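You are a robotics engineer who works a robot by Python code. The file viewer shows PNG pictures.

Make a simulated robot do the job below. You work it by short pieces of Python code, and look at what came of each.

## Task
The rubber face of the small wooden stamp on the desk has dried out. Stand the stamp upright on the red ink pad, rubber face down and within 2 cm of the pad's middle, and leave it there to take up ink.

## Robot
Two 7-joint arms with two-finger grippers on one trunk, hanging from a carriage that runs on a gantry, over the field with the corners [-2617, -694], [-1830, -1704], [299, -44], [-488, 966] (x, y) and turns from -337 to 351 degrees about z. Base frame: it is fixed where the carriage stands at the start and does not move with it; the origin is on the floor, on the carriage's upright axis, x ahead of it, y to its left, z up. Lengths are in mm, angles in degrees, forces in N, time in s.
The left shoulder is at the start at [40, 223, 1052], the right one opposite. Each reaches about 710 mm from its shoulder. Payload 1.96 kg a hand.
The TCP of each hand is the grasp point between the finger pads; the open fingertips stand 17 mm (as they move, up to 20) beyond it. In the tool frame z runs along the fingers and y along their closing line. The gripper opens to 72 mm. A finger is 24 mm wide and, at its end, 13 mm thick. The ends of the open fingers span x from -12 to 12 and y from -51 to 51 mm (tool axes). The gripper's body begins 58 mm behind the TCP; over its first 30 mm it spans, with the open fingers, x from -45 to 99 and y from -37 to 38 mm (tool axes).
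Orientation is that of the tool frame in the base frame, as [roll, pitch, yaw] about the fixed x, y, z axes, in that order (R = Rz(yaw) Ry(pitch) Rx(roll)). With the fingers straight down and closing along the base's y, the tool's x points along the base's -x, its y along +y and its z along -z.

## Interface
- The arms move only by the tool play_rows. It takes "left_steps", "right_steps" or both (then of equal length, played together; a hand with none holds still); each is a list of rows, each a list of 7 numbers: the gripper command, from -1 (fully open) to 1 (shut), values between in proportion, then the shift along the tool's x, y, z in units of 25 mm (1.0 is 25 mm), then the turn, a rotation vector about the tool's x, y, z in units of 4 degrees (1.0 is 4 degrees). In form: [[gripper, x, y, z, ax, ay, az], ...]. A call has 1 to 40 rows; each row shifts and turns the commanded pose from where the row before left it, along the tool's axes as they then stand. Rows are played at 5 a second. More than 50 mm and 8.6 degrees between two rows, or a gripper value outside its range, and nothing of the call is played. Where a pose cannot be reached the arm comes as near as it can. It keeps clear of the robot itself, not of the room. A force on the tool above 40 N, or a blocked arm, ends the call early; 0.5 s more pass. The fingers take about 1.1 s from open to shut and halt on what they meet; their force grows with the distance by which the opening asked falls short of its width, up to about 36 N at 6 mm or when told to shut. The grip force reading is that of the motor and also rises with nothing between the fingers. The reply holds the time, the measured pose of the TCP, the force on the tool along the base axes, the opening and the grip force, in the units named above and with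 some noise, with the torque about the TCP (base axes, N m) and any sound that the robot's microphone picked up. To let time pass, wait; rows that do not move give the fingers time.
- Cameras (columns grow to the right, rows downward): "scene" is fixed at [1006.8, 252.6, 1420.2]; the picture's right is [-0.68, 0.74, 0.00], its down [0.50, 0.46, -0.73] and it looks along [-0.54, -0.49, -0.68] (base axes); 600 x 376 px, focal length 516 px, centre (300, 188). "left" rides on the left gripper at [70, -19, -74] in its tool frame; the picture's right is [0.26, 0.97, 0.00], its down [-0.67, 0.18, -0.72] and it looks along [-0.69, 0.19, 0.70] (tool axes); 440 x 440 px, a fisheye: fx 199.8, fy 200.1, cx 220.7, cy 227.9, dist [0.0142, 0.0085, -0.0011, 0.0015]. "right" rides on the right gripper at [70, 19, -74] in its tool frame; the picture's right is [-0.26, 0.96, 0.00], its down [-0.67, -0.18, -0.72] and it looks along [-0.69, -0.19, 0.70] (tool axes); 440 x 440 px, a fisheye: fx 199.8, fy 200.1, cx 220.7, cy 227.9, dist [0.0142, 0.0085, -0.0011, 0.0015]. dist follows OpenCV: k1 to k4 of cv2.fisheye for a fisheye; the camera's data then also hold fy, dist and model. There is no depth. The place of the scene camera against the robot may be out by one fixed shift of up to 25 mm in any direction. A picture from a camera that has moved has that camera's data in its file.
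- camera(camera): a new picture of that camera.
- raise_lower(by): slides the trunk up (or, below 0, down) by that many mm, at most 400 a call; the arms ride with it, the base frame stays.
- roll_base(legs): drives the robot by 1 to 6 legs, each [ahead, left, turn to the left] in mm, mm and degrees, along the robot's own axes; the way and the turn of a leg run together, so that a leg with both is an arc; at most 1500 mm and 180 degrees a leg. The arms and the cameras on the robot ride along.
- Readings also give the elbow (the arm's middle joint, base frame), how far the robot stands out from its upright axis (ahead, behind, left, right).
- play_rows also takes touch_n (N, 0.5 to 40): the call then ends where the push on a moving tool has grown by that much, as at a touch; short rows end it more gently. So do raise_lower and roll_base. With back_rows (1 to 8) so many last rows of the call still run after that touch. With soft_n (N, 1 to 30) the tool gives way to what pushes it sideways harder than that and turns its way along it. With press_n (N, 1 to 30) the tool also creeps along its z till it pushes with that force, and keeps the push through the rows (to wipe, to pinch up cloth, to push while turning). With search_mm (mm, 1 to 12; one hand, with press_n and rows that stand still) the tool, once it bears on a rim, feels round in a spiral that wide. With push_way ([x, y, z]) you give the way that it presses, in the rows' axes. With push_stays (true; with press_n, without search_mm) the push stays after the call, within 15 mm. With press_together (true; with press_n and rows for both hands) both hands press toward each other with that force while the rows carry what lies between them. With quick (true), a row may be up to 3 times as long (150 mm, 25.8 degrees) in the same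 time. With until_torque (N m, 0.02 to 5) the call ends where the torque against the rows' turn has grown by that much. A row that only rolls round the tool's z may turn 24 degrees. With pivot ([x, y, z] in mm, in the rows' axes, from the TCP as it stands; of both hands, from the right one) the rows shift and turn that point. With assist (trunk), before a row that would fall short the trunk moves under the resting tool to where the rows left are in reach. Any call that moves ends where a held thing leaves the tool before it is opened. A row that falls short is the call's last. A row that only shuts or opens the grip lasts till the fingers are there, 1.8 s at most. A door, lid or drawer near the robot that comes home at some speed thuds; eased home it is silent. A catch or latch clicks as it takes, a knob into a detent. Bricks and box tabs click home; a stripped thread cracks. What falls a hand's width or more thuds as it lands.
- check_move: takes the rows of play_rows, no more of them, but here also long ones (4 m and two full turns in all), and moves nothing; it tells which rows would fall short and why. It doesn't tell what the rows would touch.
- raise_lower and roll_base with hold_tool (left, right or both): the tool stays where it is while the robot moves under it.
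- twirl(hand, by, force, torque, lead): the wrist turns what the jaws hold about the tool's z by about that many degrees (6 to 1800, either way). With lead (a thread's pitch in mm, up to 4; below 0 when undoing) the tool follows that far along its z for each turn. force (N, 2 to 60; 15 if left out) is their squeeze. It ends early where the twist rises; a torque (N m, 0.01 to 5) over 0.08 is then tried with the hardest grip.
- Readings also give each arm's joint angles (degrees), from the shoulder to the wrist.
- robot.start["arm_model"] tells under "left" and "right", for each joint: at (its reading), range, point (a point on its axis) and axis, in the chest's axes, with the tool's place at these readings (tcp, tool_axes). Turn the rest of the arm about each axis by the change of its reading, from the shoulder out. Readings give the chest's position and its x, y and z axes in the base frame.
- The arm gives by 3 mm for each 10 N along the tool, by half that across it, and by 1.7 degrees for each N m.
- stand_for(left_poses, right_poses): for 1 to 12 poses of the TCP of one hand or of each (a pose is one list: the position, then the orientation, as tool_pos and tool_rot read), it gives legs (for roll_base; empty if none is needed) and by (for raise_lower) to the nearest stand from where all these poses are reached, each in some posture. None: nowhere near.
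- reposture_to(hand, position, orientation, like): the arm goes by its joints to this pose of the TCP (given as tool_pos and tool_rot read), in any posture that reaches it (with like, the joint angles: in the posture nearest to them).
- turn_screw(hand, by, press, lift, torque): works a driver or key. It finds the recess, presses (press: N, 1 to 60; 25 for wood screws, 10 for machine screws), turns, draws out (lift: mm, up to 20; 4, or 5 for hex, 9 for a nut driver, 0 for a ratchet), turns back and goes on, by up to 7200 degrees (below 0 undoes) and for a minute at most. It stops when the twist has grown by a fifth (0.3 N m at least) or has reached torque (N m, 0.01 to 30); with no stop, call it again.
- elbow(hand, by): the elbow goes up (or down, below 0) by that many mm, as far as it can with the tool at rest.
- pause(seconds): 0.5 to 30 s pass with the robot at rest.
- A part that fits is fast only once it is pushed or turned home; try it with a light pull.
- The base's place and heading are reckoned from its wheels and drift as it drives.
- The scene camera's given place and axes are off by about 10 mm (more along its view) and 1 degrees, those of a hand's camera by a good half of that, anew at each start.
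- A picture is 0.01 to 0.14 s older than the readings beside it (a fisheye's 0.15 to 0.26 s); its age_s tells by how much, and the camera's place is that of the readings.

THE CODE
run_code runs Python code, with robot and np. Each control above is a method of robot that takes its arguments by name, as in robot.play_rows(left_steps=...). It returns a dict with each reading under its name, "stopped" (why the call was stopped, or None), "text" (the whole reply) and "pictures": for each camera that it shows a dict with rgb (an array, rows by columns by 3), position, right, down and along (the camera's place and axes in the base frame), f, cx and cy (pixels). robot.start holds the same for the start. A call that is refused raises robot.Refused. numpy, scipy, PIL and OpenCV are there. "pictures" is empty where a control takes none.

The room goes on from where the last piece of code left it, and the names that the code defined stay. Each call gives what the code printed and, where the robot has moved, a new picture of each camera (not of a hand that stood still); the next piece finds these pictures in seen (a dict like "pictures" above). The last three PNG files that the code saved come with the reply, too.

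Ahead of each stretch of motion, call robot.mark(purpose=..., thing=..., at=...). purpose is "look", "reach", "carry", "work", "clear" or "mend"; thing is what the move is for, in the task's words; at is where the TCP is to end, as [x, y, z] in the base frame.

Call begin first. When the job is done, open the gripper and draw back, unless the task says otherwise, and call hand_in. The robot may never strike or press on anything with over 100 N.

Request:
begin()

```text
The code runs in /workdir/runs/start0.
time_s: 0.0
left_tool_pos: [353.4, 106.7, 936.7]
left_tool_rot: [180.0, 0.0, 179.9]
left_wrist_force: [-0.4, -0.3, -0.4]
left_moment: [0.01, -0.01, 0.02]
left_width: 71.9
left_finger_force: 0.0
left_joint angles: [154.7, 3.0, 31.0, 113.3, 21.2, -43.9, 12.5]
left_elbow: [172.7, 222.3, 1277.9]
right_tool_pos: [429.1, -274.5, 974.8]
right_tool_rot: [180.0, 0.0, 179.9]
right_wrist_force: [0.3, -0.1, 0.2]
right_moment: [-0.01, 0.04, -0.01]
right_width: 72.0
right_finger_force: 0.1
right_joint angles: [152.4, 7.9, 0.3, 93.8, 13.5, -57.7, -14.8]
right_elbow: [184.7, -259.2, 1266.1]
trunk travel left (down, up): [-375.0, 465.0]
robot x, y, heading: [-0.1, 0.6, 0.1]
stands out: [474.0, 94.0, 286.0, 326.0]
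chest position: [0.6, -0.3, 1053.0]
chest axes: [[1.0, 0.0, 0.0], [0.0, 1.0, 0.0], [0.0, 0.0, 1.0]]
at 0 s; pictures: scene, right, left
```

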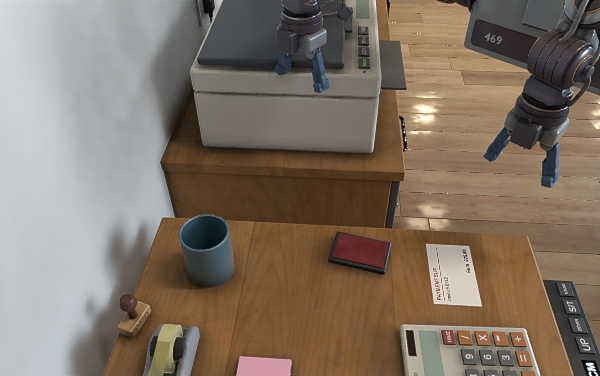

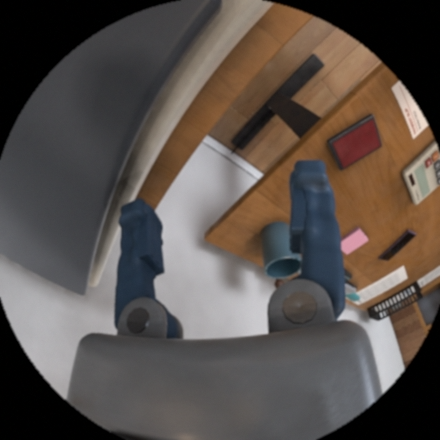

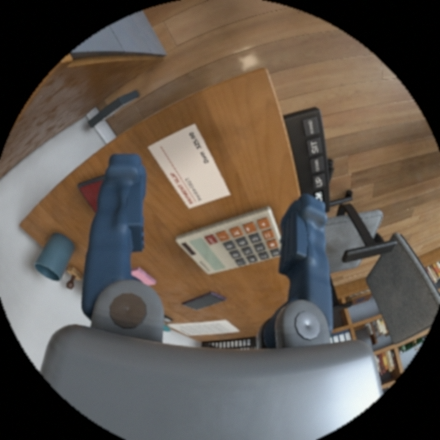

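```python
import cv2, json
from PIL import Image
S=robot.start
for k,v in S.items():
    if k not in('pictures','arm_model','text'): print(k,v)
print(S['arm_model'])
for n,p in S['pictures'].items():
    print(n,{k:(v if k!='rgb' else v.shape) for k,v in p.items()})
def save(name,rgb,box=None,s=3):
    im=Image.fromarray(np.asarray(rgb).astype(np.uint8))
    if box: im=im.crop(box)
    im=im.resize((int(im.width*s),int(im.height*s)),Image.BICUBIC); im.save(name)
P=S['pictures']
save('a.png',P['scene']['rgb'],None,2.5)
save('b.png',P['scene']['rgb'],(90,190,290,376),6)
save('c.png',P['left']['rgb'],None,3)
```

```text
stopped None
time_s 0.0
left_tool_pos [353.4, 106.7, 936.7]
left_tool_rot [180.0, 0.0, 179.9]
left_wrist_force [-0.4, -0.3, -0.4]
left_moment [0.01, -0.01, 0.02]
left_width 71.9
left_finger_force 0.0
left_joint angles [154.7, 3.0, 31.0, 113.3, 21.2, -43.9, 12.5]
left_elbow [172.7, 222.3, 1277.9]
right_tool_pos [429.1, -274.5, 974.8]
right_tool_rot [180.0, 0.0, 179.9]
right_wrist_force [0.3, -0.1, 0.2]
right_moment [-0.01, 0.04, -0.01]
right_width 72.0
right_finger_force 0.1
right_joint angles [152.4, 7.9, 0.3, 93.8, 13.5, -57.7, -14.8]
right_elbow [184.7, -259.2, 1266.1]
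trunk travel left (down, up) [-375.0, 465.0]
robot x, y, heading [-0.1, 0.6, 0.1]
stands out [474.0, 94.0, 286.0, 326.0]
chest position [0.6, -0.3, 1053.0]
chest axes [[1.0, 0.0, 0.0], [0.0, 1.0, 0.0], [0.0, 0.0, 1.0]]
{'left': {'at': [154.68, 2.98, 31.03, 113.32, 21.22, -43.9, 12.5], 'range': [[-66.0, 170.0], [-23.0, 147.0], [-147.0, 147.0], [2.0, 144.0], [-84.0, 84.0], [-115.0, 115.0], [-172.0, 172.0]], 'point': [[40.0, 157.9, 0.0], [40.0, 222.7, 0.0], [73.4, 226.7, 70.6], [173.1, 221.9, 225.7], [305.4, 117.0, 108.0], [352.4, 106.6, 58.0], [352.4, 106.6, 3.0]], 'axis': [[0.0, -1.0, 0.0], [-0.9039, 0.0, 0.4277], [-0.4272, -0.052, -0.9027], [0.4469, 0.8557, -0.2608], [0.7034, -0.156, 0.6934], [-0.2165, -0.9763, -0.0001], [0.0, -0.0001, 1.0]], 'slides': [False, False, False, False, False, False, False], 'tcp': [352.4, 106.6, -115.0], 'tool_axes': [[-1.0, 0.0, 0.0], [0.0, 1.0, 0.0001], [0.0, 0.0001, -1.0]]}, 'right': {'at': [152.42, 7.9, 0.32, 93.78, 13.51, -57.73, -14.85], 'range': [[-66.0, 170.0], [-23.0, 147.0], [-147.0, 147.0], [2.0, 144.0], [-84.0, 84.0], [-115.0, 115.0], [-172.0, 172.0]], 'point': [[40.0, -157.9, 0.0], [40.0, -222.7, 0.0], [75.9, -233.4, 68.7], [184.1, -258.3, 216.0], [372.8, -259.2, 133.5], [429.5, -274.3, 96.5], [429.5, -274.3, 41.5]], 'axis': [[0.0, -1.0, 0.0], [0.8863, 0.0, -0.4631], [0.4587, -0.1374, 0.8779], [0.0588, 0.9905, 0.1243], [-0.5161, 0.1368, -0.8455], [-0.2568, -0.9665, 0.0004], [-0.0001, -0.0004, -1.0]], 'slides': [False, False, False, False, False, False, False], 'tcp': [429.5, -274.3, -76.5], 'tool_axes': [[-1.0, 0.0005, 0.0001], [0.0005, 1.0, -0.0004], [-0.0001, -0.0004, -1.0]]}}
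scene {'position': array([1006.8,  252.6, 1420.2]), 'right': array([-0.6769,  0.7361,  0.    ]), 'down': array([ 0.5032,  0.4627, -0.7299]), 'along': array([-0.5373, -0.494 , -0.6836]), 'f': 516.5, 'cx': 300.0, 'cy': 188.0, 'age_s': 0.039, 'rgb': (376, 600, 3)}
right {'position': array([ 359.4, -255.3, 1050.9]), 'right': array([ 2.644e-01,  9.644e-01, -4.000e-04]), 'down': array([ 0.6735, -0.1843,  0.7158]), 'along': array([ 0.6902, -0.1896, -0.6983]), 'f': 199.8, 'cx': 220.7, 'cy': 227.9, 'fy': 200.1, 'dist': array([ 0.0142,  0.0085, -0.0011,  0.0015]), 'model': 'fisheye', 'age_s': 0.205, 'rgb': (440, 440, 3)}
left {'position': array([ 282. ,   88.8, 1011.6]), 'right': array([-0.261 ,  0.9654,  0.0012]), 'down': array([0.6751, 0.1817, 0.715 ]), 'along': array([ 0.69  ,  0.1874, -0.6991]), 'f': 199.8, 'cx': 220.7, 'cy': 227.9, 'fy': 200.1, 'dist': array([ 0.0142,  0.0085, -0.0011,  0.0015]), 'model': 'fisheye', 'age_s': 0.19, 'rgb': (440, 440, 3)}
at 0 s; pictures: a.png, b.png, c.png
```

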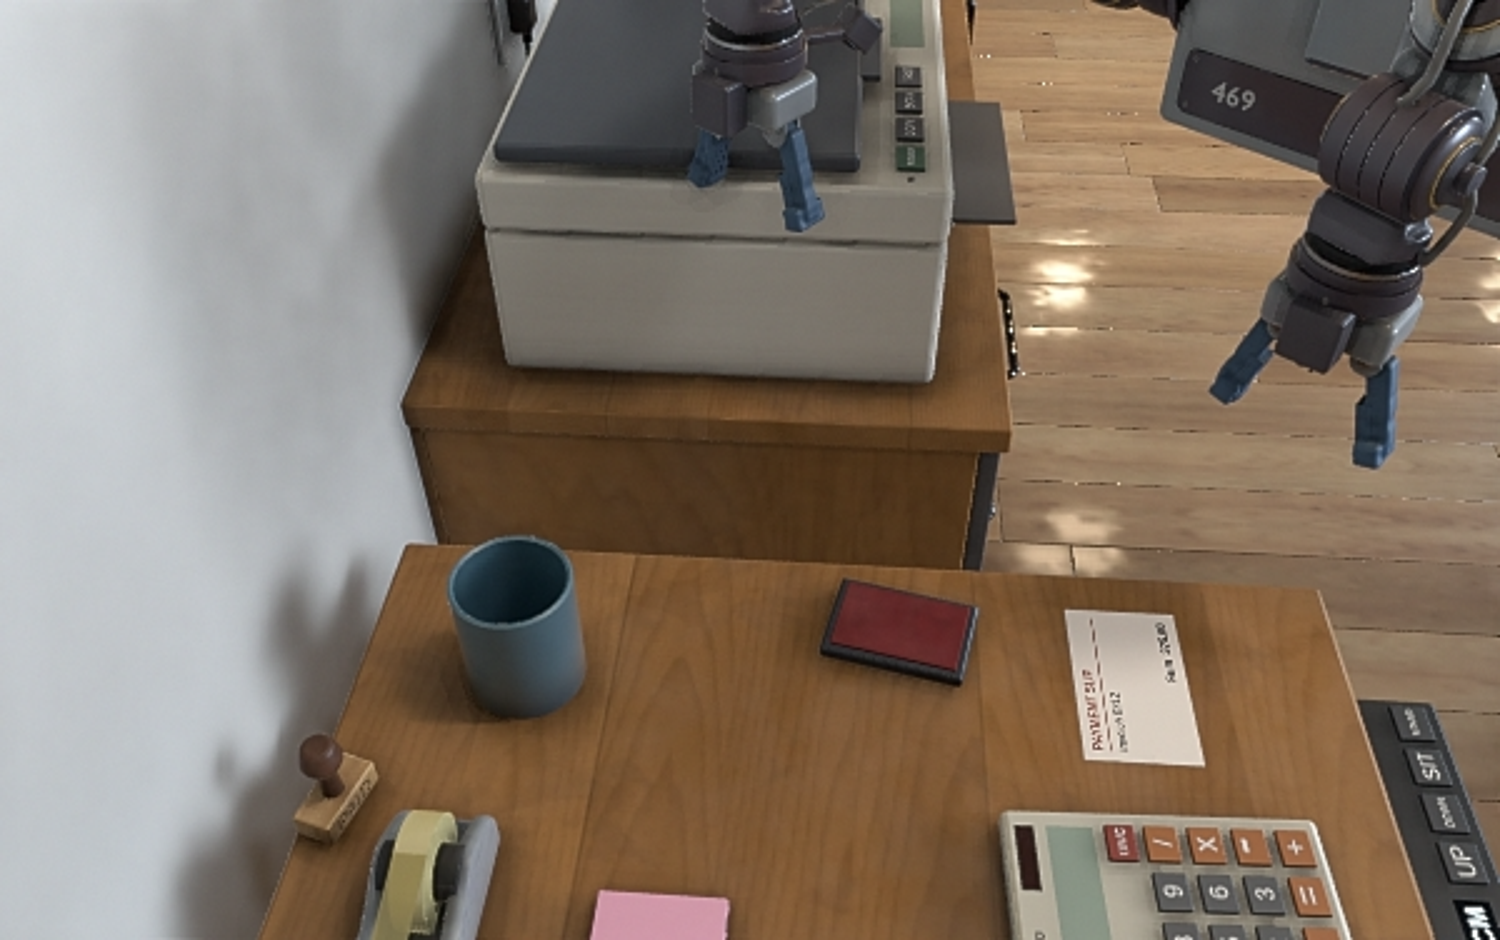

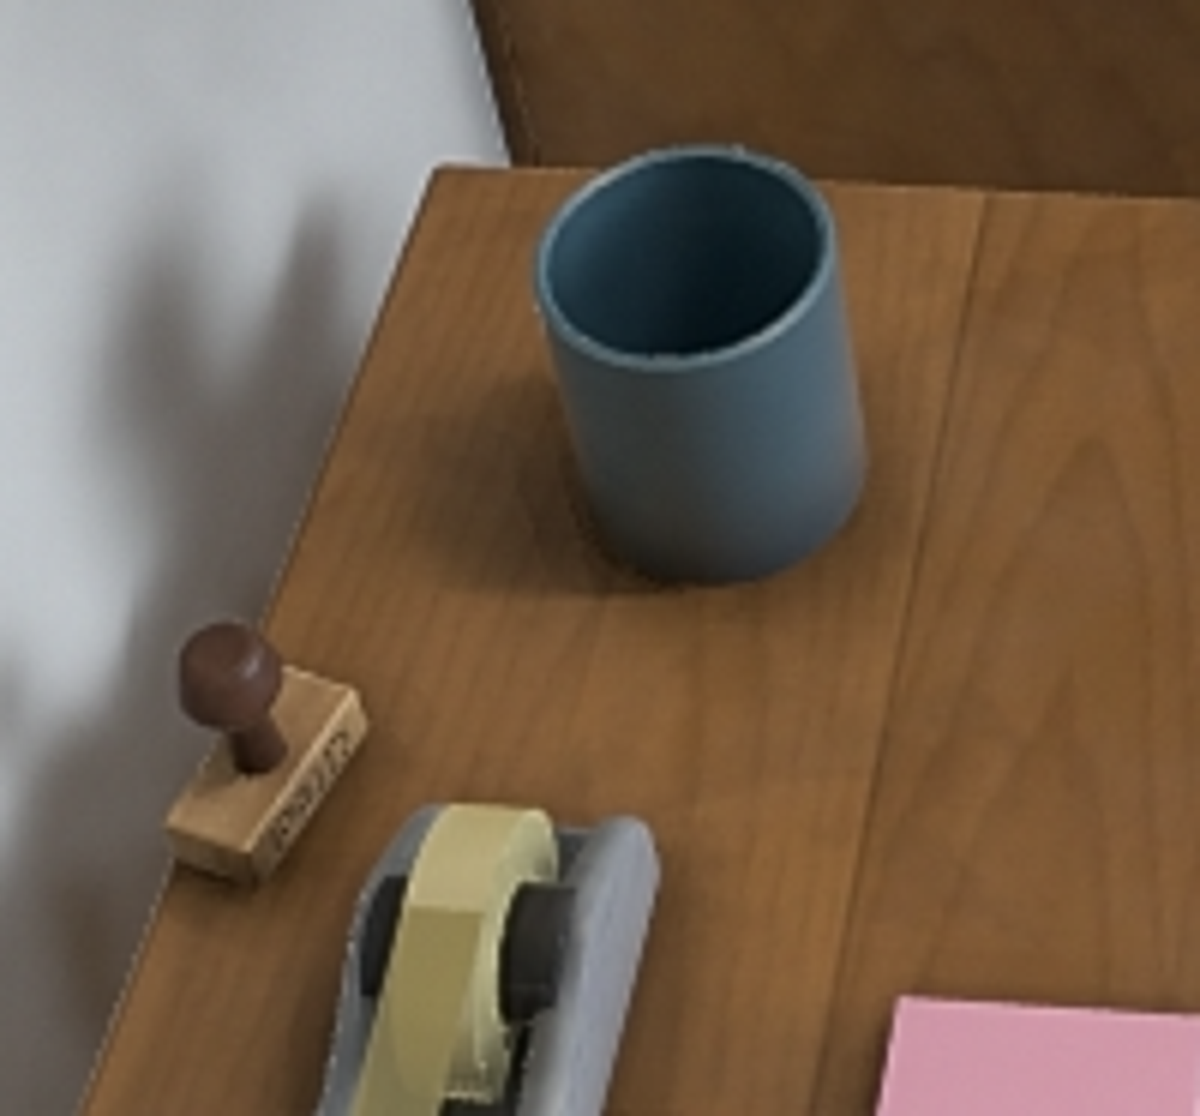

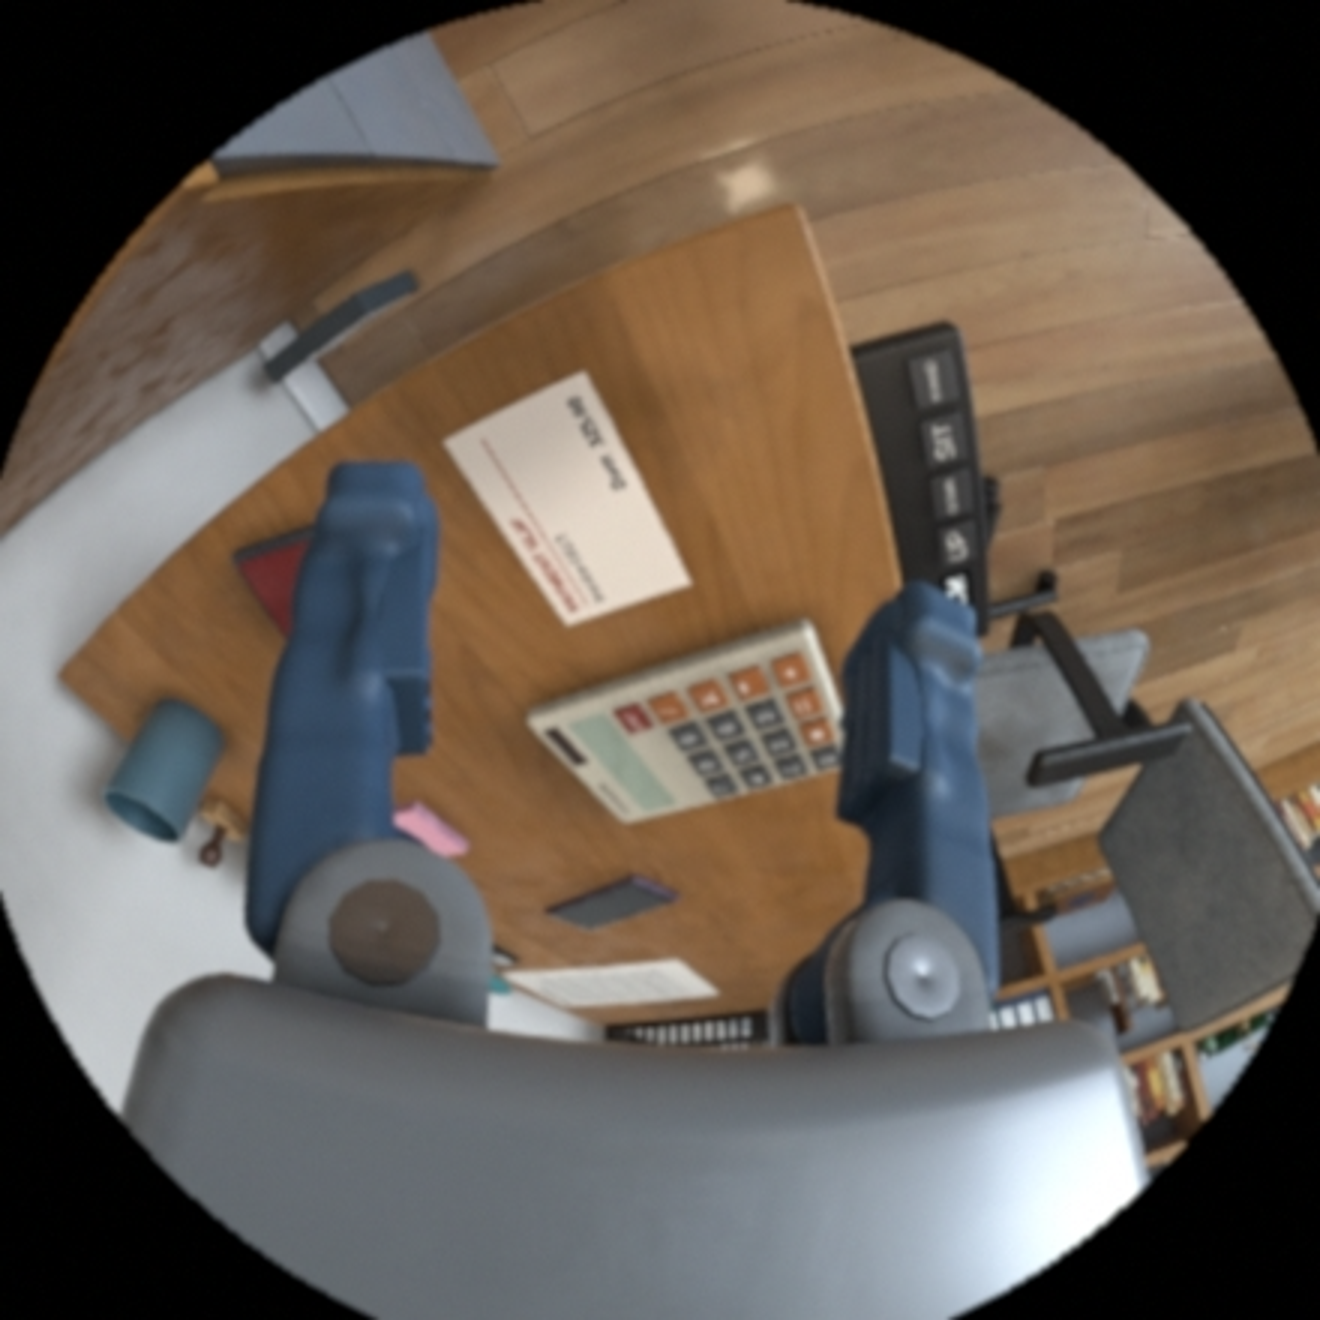

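```python
save('a.png',P['right']['rgb'],None,3)
save('b.png',P['right']['rgb'],(290,70,440,220),8)
save('c.png',P['scene']['rgb'],(310,215,500,320),7)
```

```text
at 0 s; pictures: a.png, b.png, c.png
```

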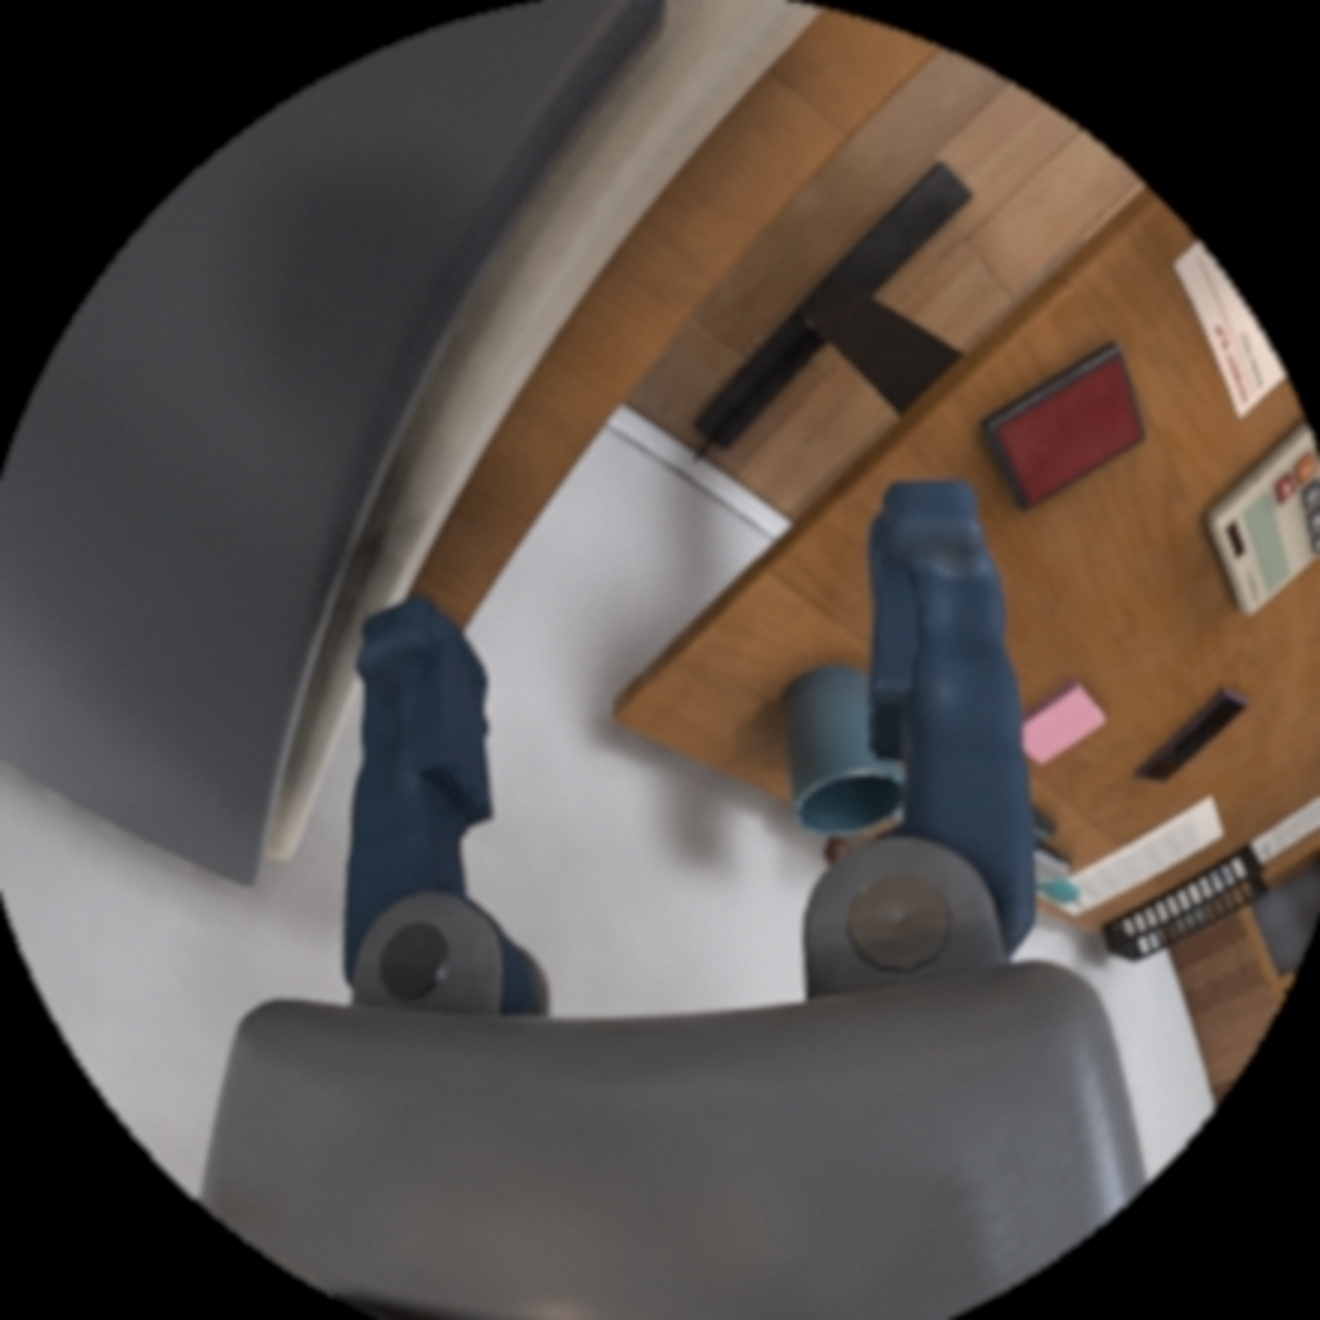

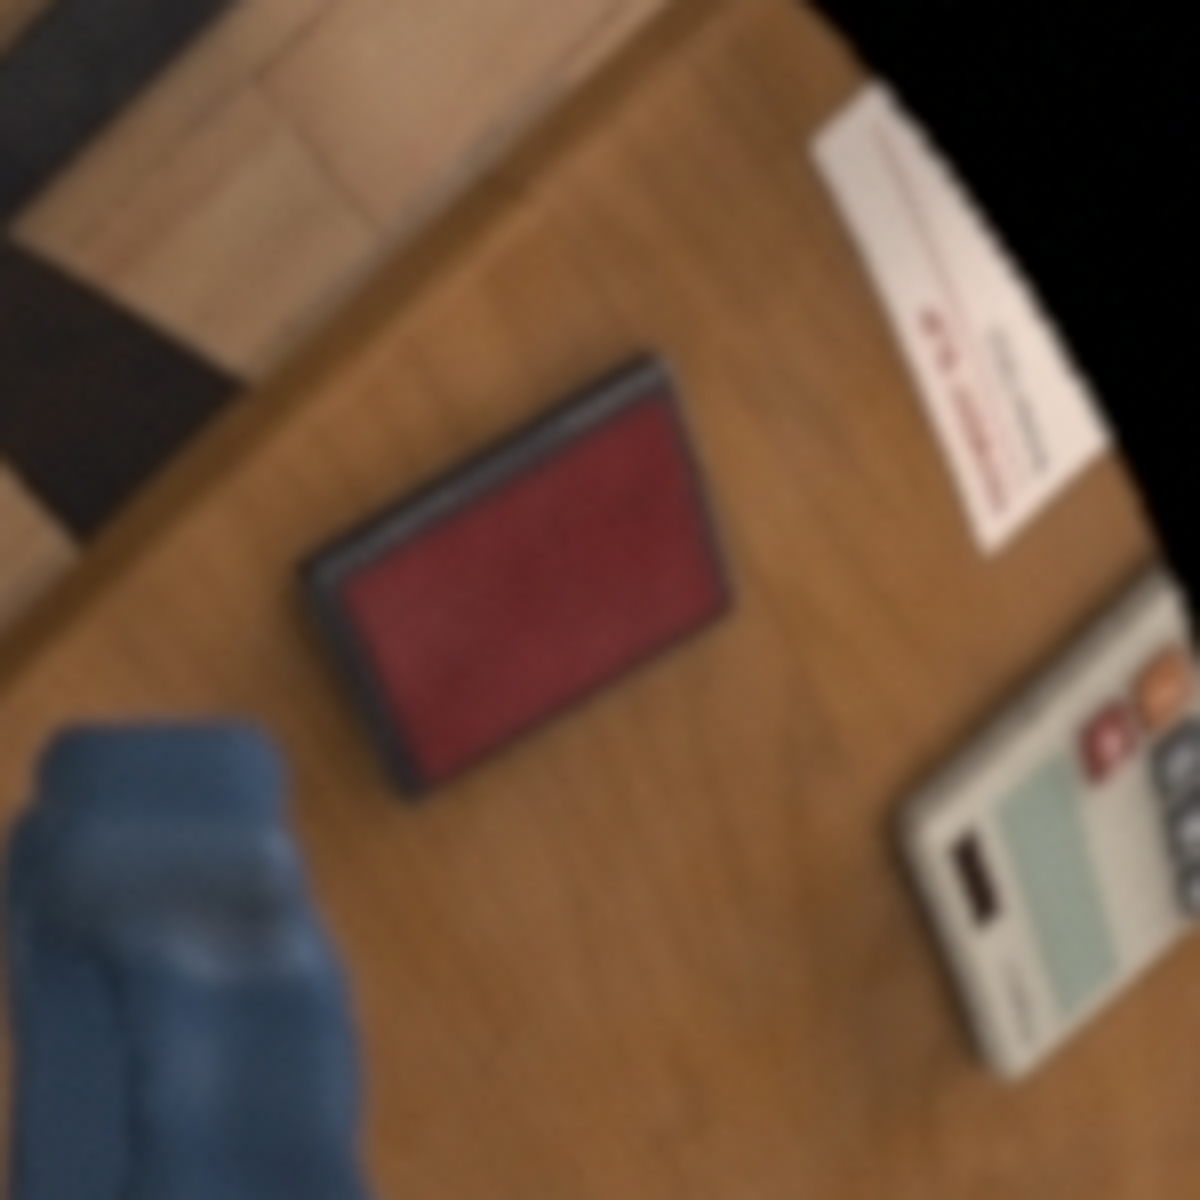

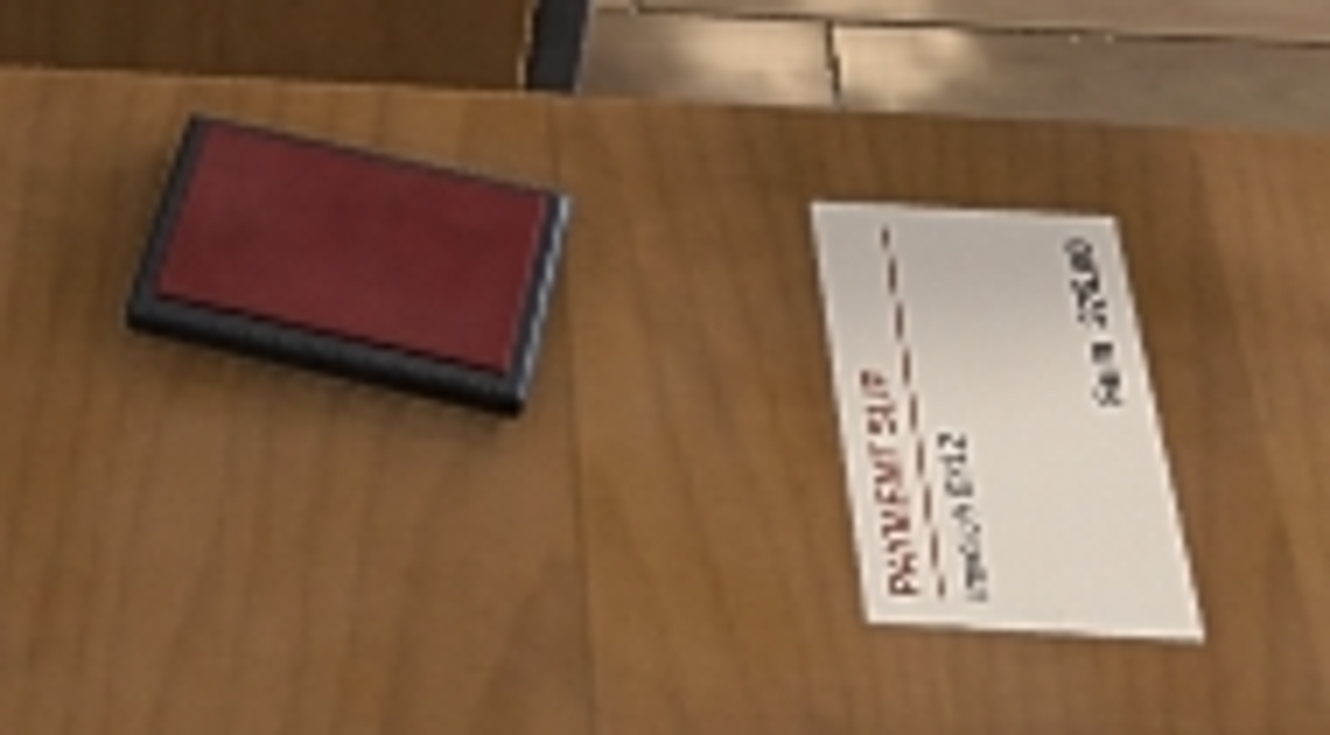

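```python
from scipy.spatial.transform import Rotation as Ro
from scipy.optimize import least_squares
np.set_printoptions(precision=1,suppress=True,linewidth=160)
def ray(c,u,v):
    if c.get('model')=='fisheye':
        x=(u-c['cx'])/c['f']; y=(v-c['cy'])/c['fy']; td=np.hypot(x,y); t=td; k=c['dist']
        for i in range(20): t=td/(1+k[0]*t**2+k[1]*t**4+k[2]*t**6+k[3]*t**8)
        d=np.array([np.sin(t)*x/td,np.sin(t)*y/td,np.cos(t)])
    else:
        d=np.array([(u-c['cx'])/c['f'],(v-c['cy'])/c['f'],1.]); d/=np.linalg.norm(d)
    w=d[0]*np.array(c['right'])+d[1]*np.array(c['down'])+d[2]*np.array(c['along'])
    return np.array(c['position'],float),w/np.linalg.norm(w)
def proj(c,p):
    d=np.array(p,float)-c['position']; x,y,z=d@c['right'],d@c['down'],d@c['along']
    if c.get('model')=='fisheye':
        r=np.hypot(x,y); t=np.arctan2(r,z); k=c['dist']; td=t*(1+k[0]*t**2+k[1]*t**4+k[2]*t**6+k[3]*t**8)
        return np.array([c['cx']+c['f']*td*x/r,c['cy']+c['fy']*td*y/r])
    return np.array([c['cx']+c['f']*x/z,c['cy']+c['f']*y/z])
def tri(obs):
    A=np.zeros((3,3));b=np.zeros(3);R=[ray(*o) for o in obs]
    for o,d in R:
        M=np.eye(3)-np.outer(d,d);A+=M;b+=M@o
    p=np.linalg.solve(A,b)
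    return p,np.array([np.linalg.norm(np.cross(p-o,d)) for o,d in R])
def onz(c,u,v,z):
    o,d=ray(c,u,v); return o+d*(z-o[2])/d[2]
sc,L,Rr=P['scene'],P['left'],P['right']
def cs(u,v): return (310+u/7,215+v/7)
def rb(u,v): return (290+u/8,70+v/8)
def t3(u,v): return (u/3,v/3)
def s25(u,v): return (u/2.5,v/2.5)
pts={
'slipA':dict(s=cs(811,201),l=t3(444,441),r=rb(808,148)),
'slipB':dict(s=cs(867,623),l=t3(569,627),r=rb(987,558)),
'slipC':dict(s=cs(1204,641),l=t3(692,583)),
'slipD':dict(s=cs(1114,217),l=t3(584,371)),
'deskW':dict(s=s25(406,545),l=t3(61,678),r=t3(617,716)),
'deskF':dict(s=s25(1319,590),l=t3(799,205)),
'pad1':dict(s=cs(203,122),r=rb(342,587),l=t3(240,562)),
'pad2':dict(s=cs(546,196),r=rb(668,397)),
'pad3':dict(s=cs(505,373),r=rb(724,600)),
'pad4':dict(s=cs(157,293),r=rb(428,788)),
'knob':dict(s=(90+231/6,190+675/6),l=t3(211,855),r=t3(838,851)),
'pinkA':dict(s=s25(729,898),r=t3(1080,683)),
}
C=dict(s=sc,l=L,r=Rr)
for n,o in pts.items():
    print(n,*tri([(C[k],*v) for k,v in o.items()]), '| hands only', tri([(C[k],*v) for k,v in o.items() if k!='s']) if len(o)==3 else '')
```

```text
slipA [418.4  17.  739.4] [7.8 5.8 8.4] | hands only (array([412.4,  16.7, 749.8]), array([3.3, 3.3]))
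slipB [520.1  96.7 742.6] [7.2 3.6 7.9] | hands only (array([512.6,  95.8, 750.5]), array([3., 3.]))
slipC [473.2 153.6 734.3] [4.7 4.7] | hands only 
slipD [369.8  72.5 726.2] [2.1 2.1] | hands only 
deskW [ 693.  -384.2  736.3] [9.2 8.4 2.3] | hands only (array([ 682.5, -380.6,  747.3]), array([1.5, 1.5]))
deskF [268.  140.4 719.8] [6.6 6.6] | hands only 
pad1 [ 509.  -107.5  749.8] [6.6 6.9 7.8] | hands only (array([ 500.6, -107. ,  760.4]), array([3.5, 3.5]))
pad2 [474.8 -24.1 751.8] [6.7 6.7] | hands only 
pad3 [525.7   0.6 751.4] [6.6 6.6] | hands only 
pad4 [565.5 -76.3 750.8] [2.7 2.7] | hands only 
knob [ 856.1 -226.9  796.6] [8.5 7.3 4. ] | hands only (array([ 845.8, -228.2,  803.6]), array([2.5, 2.5]))
pinkA [746.5   1.  754. ] [2.6 2.6] | hands only
at 0 s; pictures: none, as the robot has not moved
```

```python
save('a.png',P['scene']['rgb'],(470,100,590,200),10)
save('b.png',P['scene']['rgb'],(260,20,360,110),11)
save('c.png',P['left']['rgb'],(10,200,110,310),11)
```

```text
at 0 s; pictures: a.png, b.png, c.png
```

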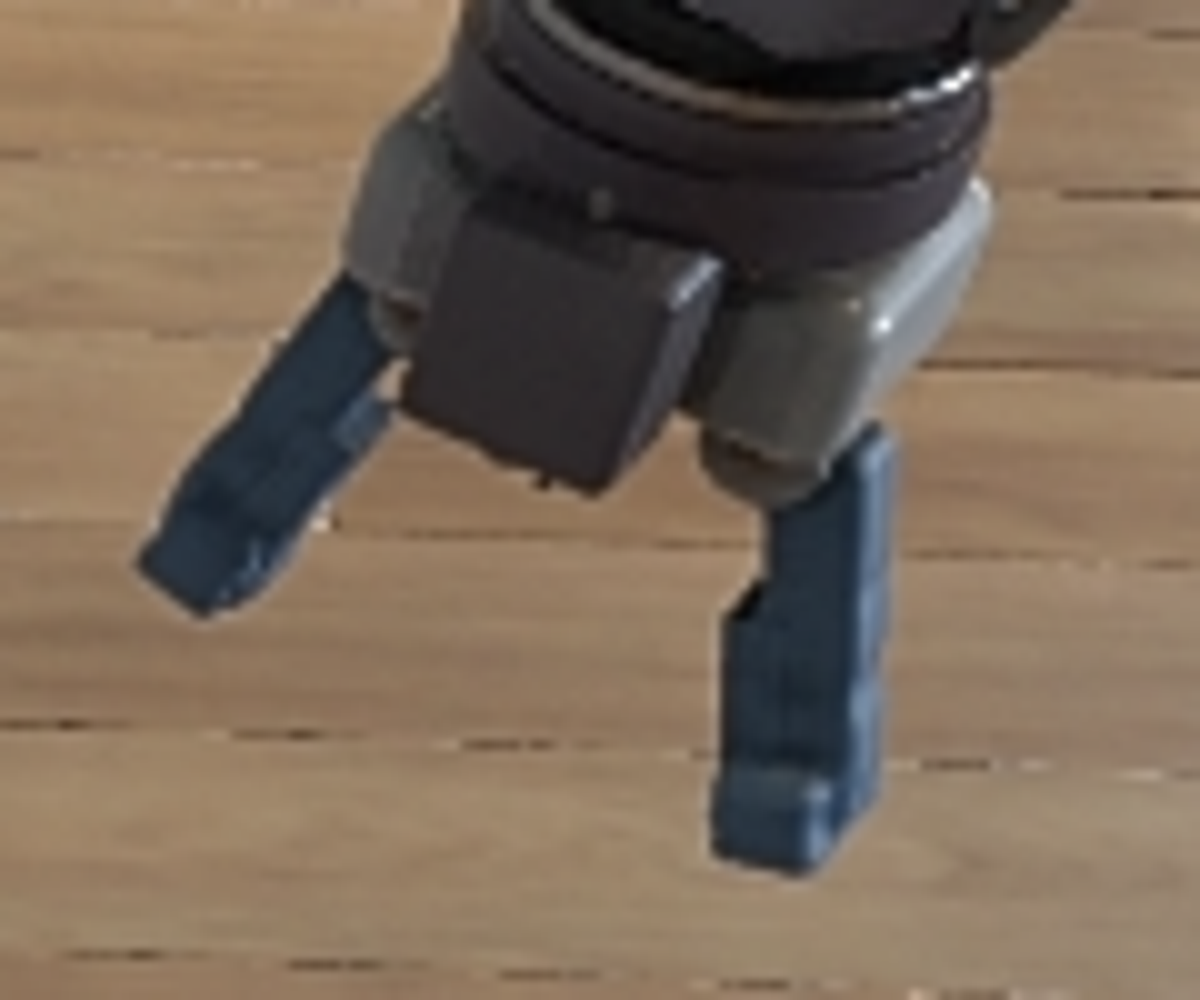

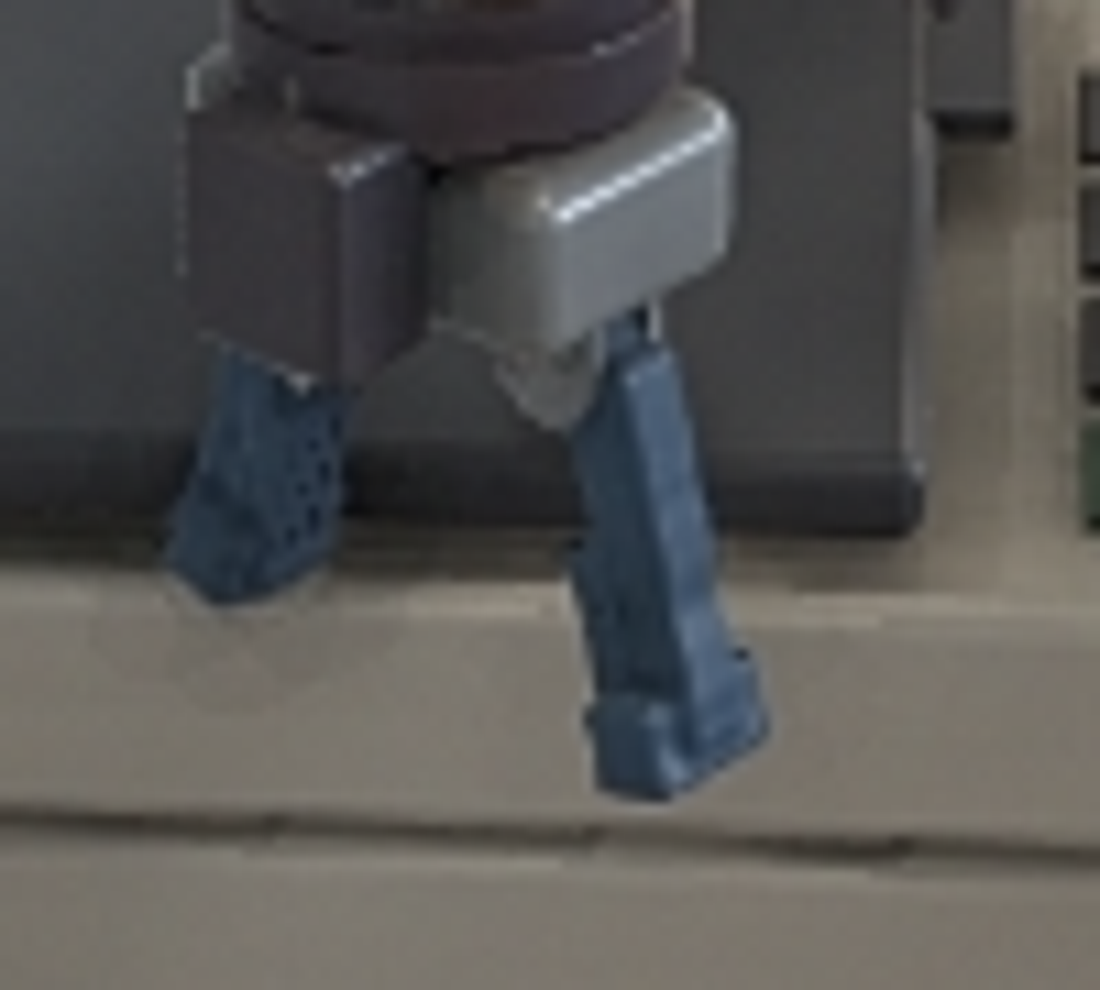

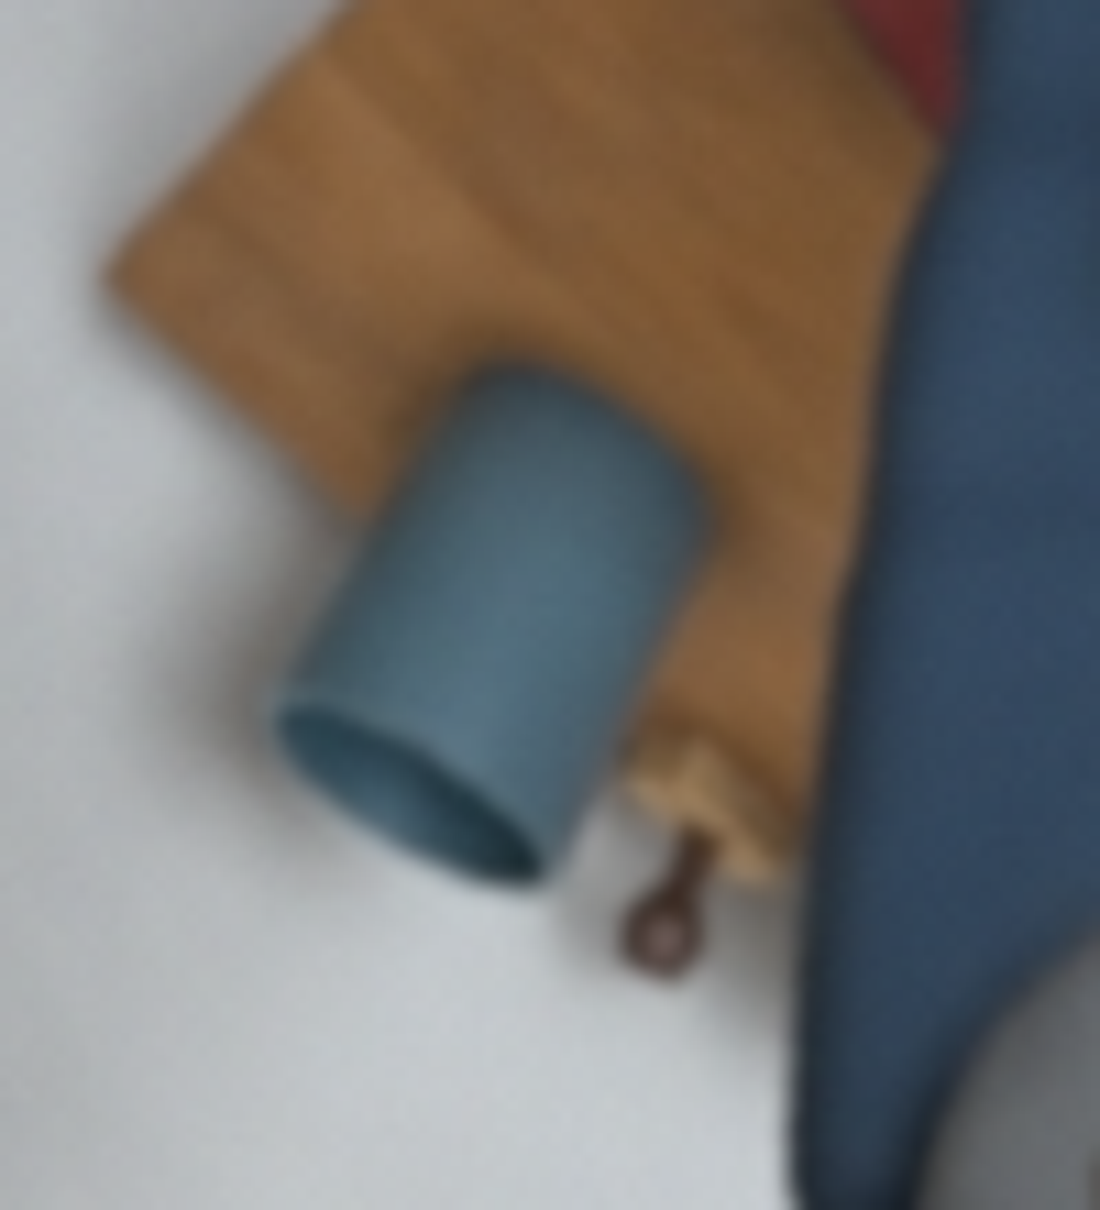

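```python
def Rm(rot): return Ro.from_euler('xyz',rot,degrees=True).as_matrix()
def adj(c,dp,dr):
    c=dict(c); R=Ro.from_rotvec(np.radians(dr)).as_matrix()
    c['position']=np.array(c['position'])+dp
    for k in('right','down','along'): c[k]=R@np.array(c[k])
    return c
pts['knob']['l']=(10+661/11,200+937/11)
pts['deskW']['l']=(10+108/11,200+280/11)
Tl=(np.array(S['left_tool_pos']),Rm(S['left_tool_rot'])); Tr=(np.array(S['right_tool_pos']),Rm(S['right_tool_rot']))
print(Tl[1])
known=[(Tl[0]+np.array([12,44.5,-16]),(470+76.0,100+86.6)),(Tl[0]+np.array([12,-44.5,-16]),(470+17.0,100+59.4)),
(Tr[0]+np.array([12,44.5,-16]),(260+633/11,20+795/11)),(Tr[0]+np.array([12,-44.5,-16]),(260+191/11,20+585/11))]
for p,uv in known: print(proj(sc,p),uv)
names=list(pts)
x0=np.concatenate([np.zeros(18),[745,757]]+[tri([(C[k],*v) for k,v in pts[n].items()])[0] for n in names])
def cams(x): return {k:adj(C[k],x[6*i:6*i+3],x[6*i+3:6*i+6]) for i,k in enumerate('slr')}
def res(x):
    c=cams(x); r=[]
    r+=list(x[0:3]/15)+list(x[3:6]/0.7)+list(x[6:9]/3.5)+list(x[9:12]/0.5)+list(x[12:15]/3.5)+list(x[15:18]/0.5)
    for j,n in enumerate(names):
        p=x[20+3*j:23+3*j]
        for k,uv in pts[n].items(): r+=list((proj(c[k],p)-uv)/0.7)
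        if n[:4] in('slip','desk'): r.append((p[2]-x[18])/0.5)
        if n[:3]=='pad': r.append((p[2]-x[19])/0.5)
    for p,uv in known: r+=list((proj(c['s'],p)-uv)/1.2)
    return np.array(r)
f=least_squares(res,x0); x=f.x
print('cost',f.cost,len(f.fun)); print(x[:18].reshape(3,6),x[18:20])
for j,n in enumerate(names): print(n,x[20+3*j:23+3*j])
CC=cams(x); s2=CC['s']; zd=x[18]
def b6(u,v): return (90+u/6,190+v/6)
print('edge',onz(s2,*s25(406,545),zd),onz(s2,*s25(261,938),zd))
for n,uv,h in [('blk bottom near',(254,884),0),('blk bottom right',(370,724),0),('blk bottom left',(175,865),0),('top near',(248,852),18),('top right',(354,688),18),('top left',(166,828),18),('top far',(287,664),18),('stem',(260,757),18),('mugrim',(686,256),95),('mugrimL',(535,275),95),('mugrimR',(837,240),95),('mug base',(715,583),0),('tapeA',(425,806),50),('tapeB',(650,825),40),('tape top',(495,810),70)]:
    print(n,onz(s2,*b6(*uv),zd+h))
```

```text
[[-1.  0.  0.]
 [ 0.  1.  0.]
 [-0.  0. -1.]]
[552.2 184.4] (546.0, 186.6)
[494.7 157.4] (487.0, 159.4)
[316.7  84.9] (317.54545454545456, 92.27272727272727)
[278.3  66.4] (277.3636363636364, 73.18181818181819)
cost 22.713995741212997 94
[[15.6 10.7 15.6 -0.5  0.3 -0.4]
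 [ 7.   0.9 -8.1 -0.1  0.   0.1]
 [ 3.4 -2.7 -6.7 -0.7  0.2  0. ]] [735.6 747.2]
slipA [418.5  15.6 735.7]
slipB [520.2  95.4 735.7]
slipC [472.2 155.4 735.6]
slipD [370.8  76.  735.6]
deskW [ 694.1 -388.8  735.4]
deskF [274.5 142.5 735.3]
pad1 [ 508.8 -110.   747.2]
pad2 [471.3 -29.6 747.3]
pad3 [522.6  -5.1 747. ]
pad4 [561.6 -83.4 747.2]
knob [ 861.1 -231.6  790.6]
pinkA [746.7  -5.6 744.2]
edge [ 694.9 -387.4  735.6] [ 942.5 -192.2  735.6]
blk bottom near [ 880.  -214.4  735.6]
blk bottom right [ 831.5 -232.1  735.6]
blk bottom left [ 890.4 -234.1  735.6]
top near [ 879.4 -210.9  753.6]
top right [ 832.6 -231.7  753.6]
top left [ 889.3 -232.   753.6]
top far [ 840.  -251.   753.6]
stem [ 861.3 -232.1  753.6]
mugrim [ 714.5 -223.2  830.6]
mugrimL [ 745.4 -247.5  830.6]
mugrimR [ 683.9 -197.9  830.6]
mug base [ 740.1 -199.2  735.6]
tapeA [ 850.2 -167.6  785.6]
tapeB [ 814.  -129.2  775.6]
tape top [ 845.2 -141.3  805.6]
at 0 s; pictures: none, as the robot has not moved
```

```python
U=np.array([np.cos(np.radians(38)),np.sin(np.radians(38)),0]); N=np.array([-U[1],U[0],0]); Z=np.array([0,0,1.])
def un(p): return np.array([p@U,p@N,p[2]])
r2,l2=CC['r'],CC['l']
for n,a,b in [('lid back',(497,152),(252,886)),('body back',(478,178),(285,860)),('lid front',(860,160),(663,30))]:
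    p,e=tri([(s2,*s25(*a)),(r2,*t3(*b))]); print(n,un(p),e)
print('baseboard floor',un(onz(r2,*t3(625,404),0)),un(onz(r2,*t3(790,522),0)),un(onz(l2,*t3(292,322),0)),un(onz(l2,*t3(348,410),0)))
for z in (60,80,100): print(z,'baseboard top',un(onz(r2,*t3(607,427),z)),un(onz(r2,*t3(772,540),z)),un(onz(l2,*t3(258,350),z)),un(onz(l2,*t3(318,428),z)))
for z in (680,700,720,740,760):
    print(z,'cab',un(onz(s2,*s25(402,405),z)),un(onz(s2,*s25(1011,437),z)),'| edge from right',un(onz(r2,*t3(470,620),z)),un(onz(r2,*t3(940,50),z)),'| printer base',un(onz(s2,*s25(508,365),z)),un(onz(s2,*s25(932,381),z)))
for z in (880,900,920,940): print(z,'printer top front',un(onz(s2,*s25(950,192),z)),'tray',un(onz(s2,*s25(1016,222),z-80)))
o,d=ray(s2,*s25(1165,115))
for xx in (40,60,80,100,120): print('trunk corner',o+d*(xx-o[0])/d[0])
print('stamp',un(x[20+3*names.index('knob'):][:3]))
save('a.png',P['scene']['rgb'],(400,0,600,130),6)
```

```text
lid back [ 114.  -676.1  965.4] [5.2 5.2]
body back [ 121.9 -691.3  945.5] [3.5 3.5]
lid front [ 112.8 -407.4  961.8] [2.1 2.1]
baseboard floor [ 279.4 -764.7    0. ] [ 682.5 -765.5    0. ] [ 147.8 -751.7    0. ] [ 346.9 -758.1    0. ]
60 baseboard top [ 269.9 -798.1   60. ] [ 651.4 -797.7   60. ] [ 154.7 -802.7   60. ] [ 338.4 -793.4   60. ]
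80 baseboard top [ 267.  -790.6   80. ] [ 640.7 -790.2   80. ] [ 157.4 -787.9   80. ] [ 337.2 -778.8   80. ]
100 baseboard top [ 264.1 -783.   100. ] [ 630.1 -782.6  100. ] [ 160.2 -773.2  100. ] [ 336.1 -764.3  100. ]
680 cab [  81.6 -809.5  680. ] [  87.7 -256.4  680. ] | edge from right [ 177.4 -765.1  680. ] [ 177.6 -257.8  680. ] | printer base [  16.1 -725.   680. ] [  12.6 -324.   680. ]
700 cab [ 105.  -799.2  700. ] [ 111.  -260.7  700. ] | edge from right [ 174.6 -746.5  700. ] [ 174.8 -267.1  700. ] | printer base [  41.3 -716.9  700. ] [  37.9 -326.6  700. ]
720 cab [ 128.5 -789.   720. ] [ 134.3 -265.1  720. ] | edge from right [ 171.9 -727.9  720. ] [ 172.1 -276.3  720. ] | printer base [  66.5 -708.9  720. ] [  63.2 -329.2  720. ]
740 cab [ 151.9 -778.7  740. ] [ 157.6 -269.5  740. ] | edge from right [ 169.1 -709.3  740. ] [ 169.3 -285.6  740. ] | printer base [  91.6 -700.9  740. ] [  88.4 -331.8  740. ]
760 cab [ 175.4 -768.4  760. ] [ 180.9 -273.9  760. ] | edge from right [ 166.3 -690.8  760. ] [ 166.5 -294.9  760. ] | printer base [ 116.8 -692.9  760. ] [ 113.7 -334.4  760. ]
880 printer top front [  12.3 -327.4  880. ] tray [ -75.8 -255.5  800. ]
900 printer top front [  46.7 -330.8  900. ] tray [ -42.9 -260.7  820. ]
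920 printer top front [  81.1 -334.2  920. ] tray [ -10.1 -266.   840. ]
940 printer top front [ 115.5 -337.6  940. ] tray [  22.7 -271.2  860. ]
trunk corner [  40.  -155.3  916.4]
trunk corner [  60.  -146.8  926.9]
trunk corner [  80.  -138.3  937.5]
trunk corner [ 100.  -129.7  948.1]
trunk corner [ 120.  -121.2  958.7]
stamp [ 536.  -712.7  790.6]
at 0 s; pictures: a.png
```

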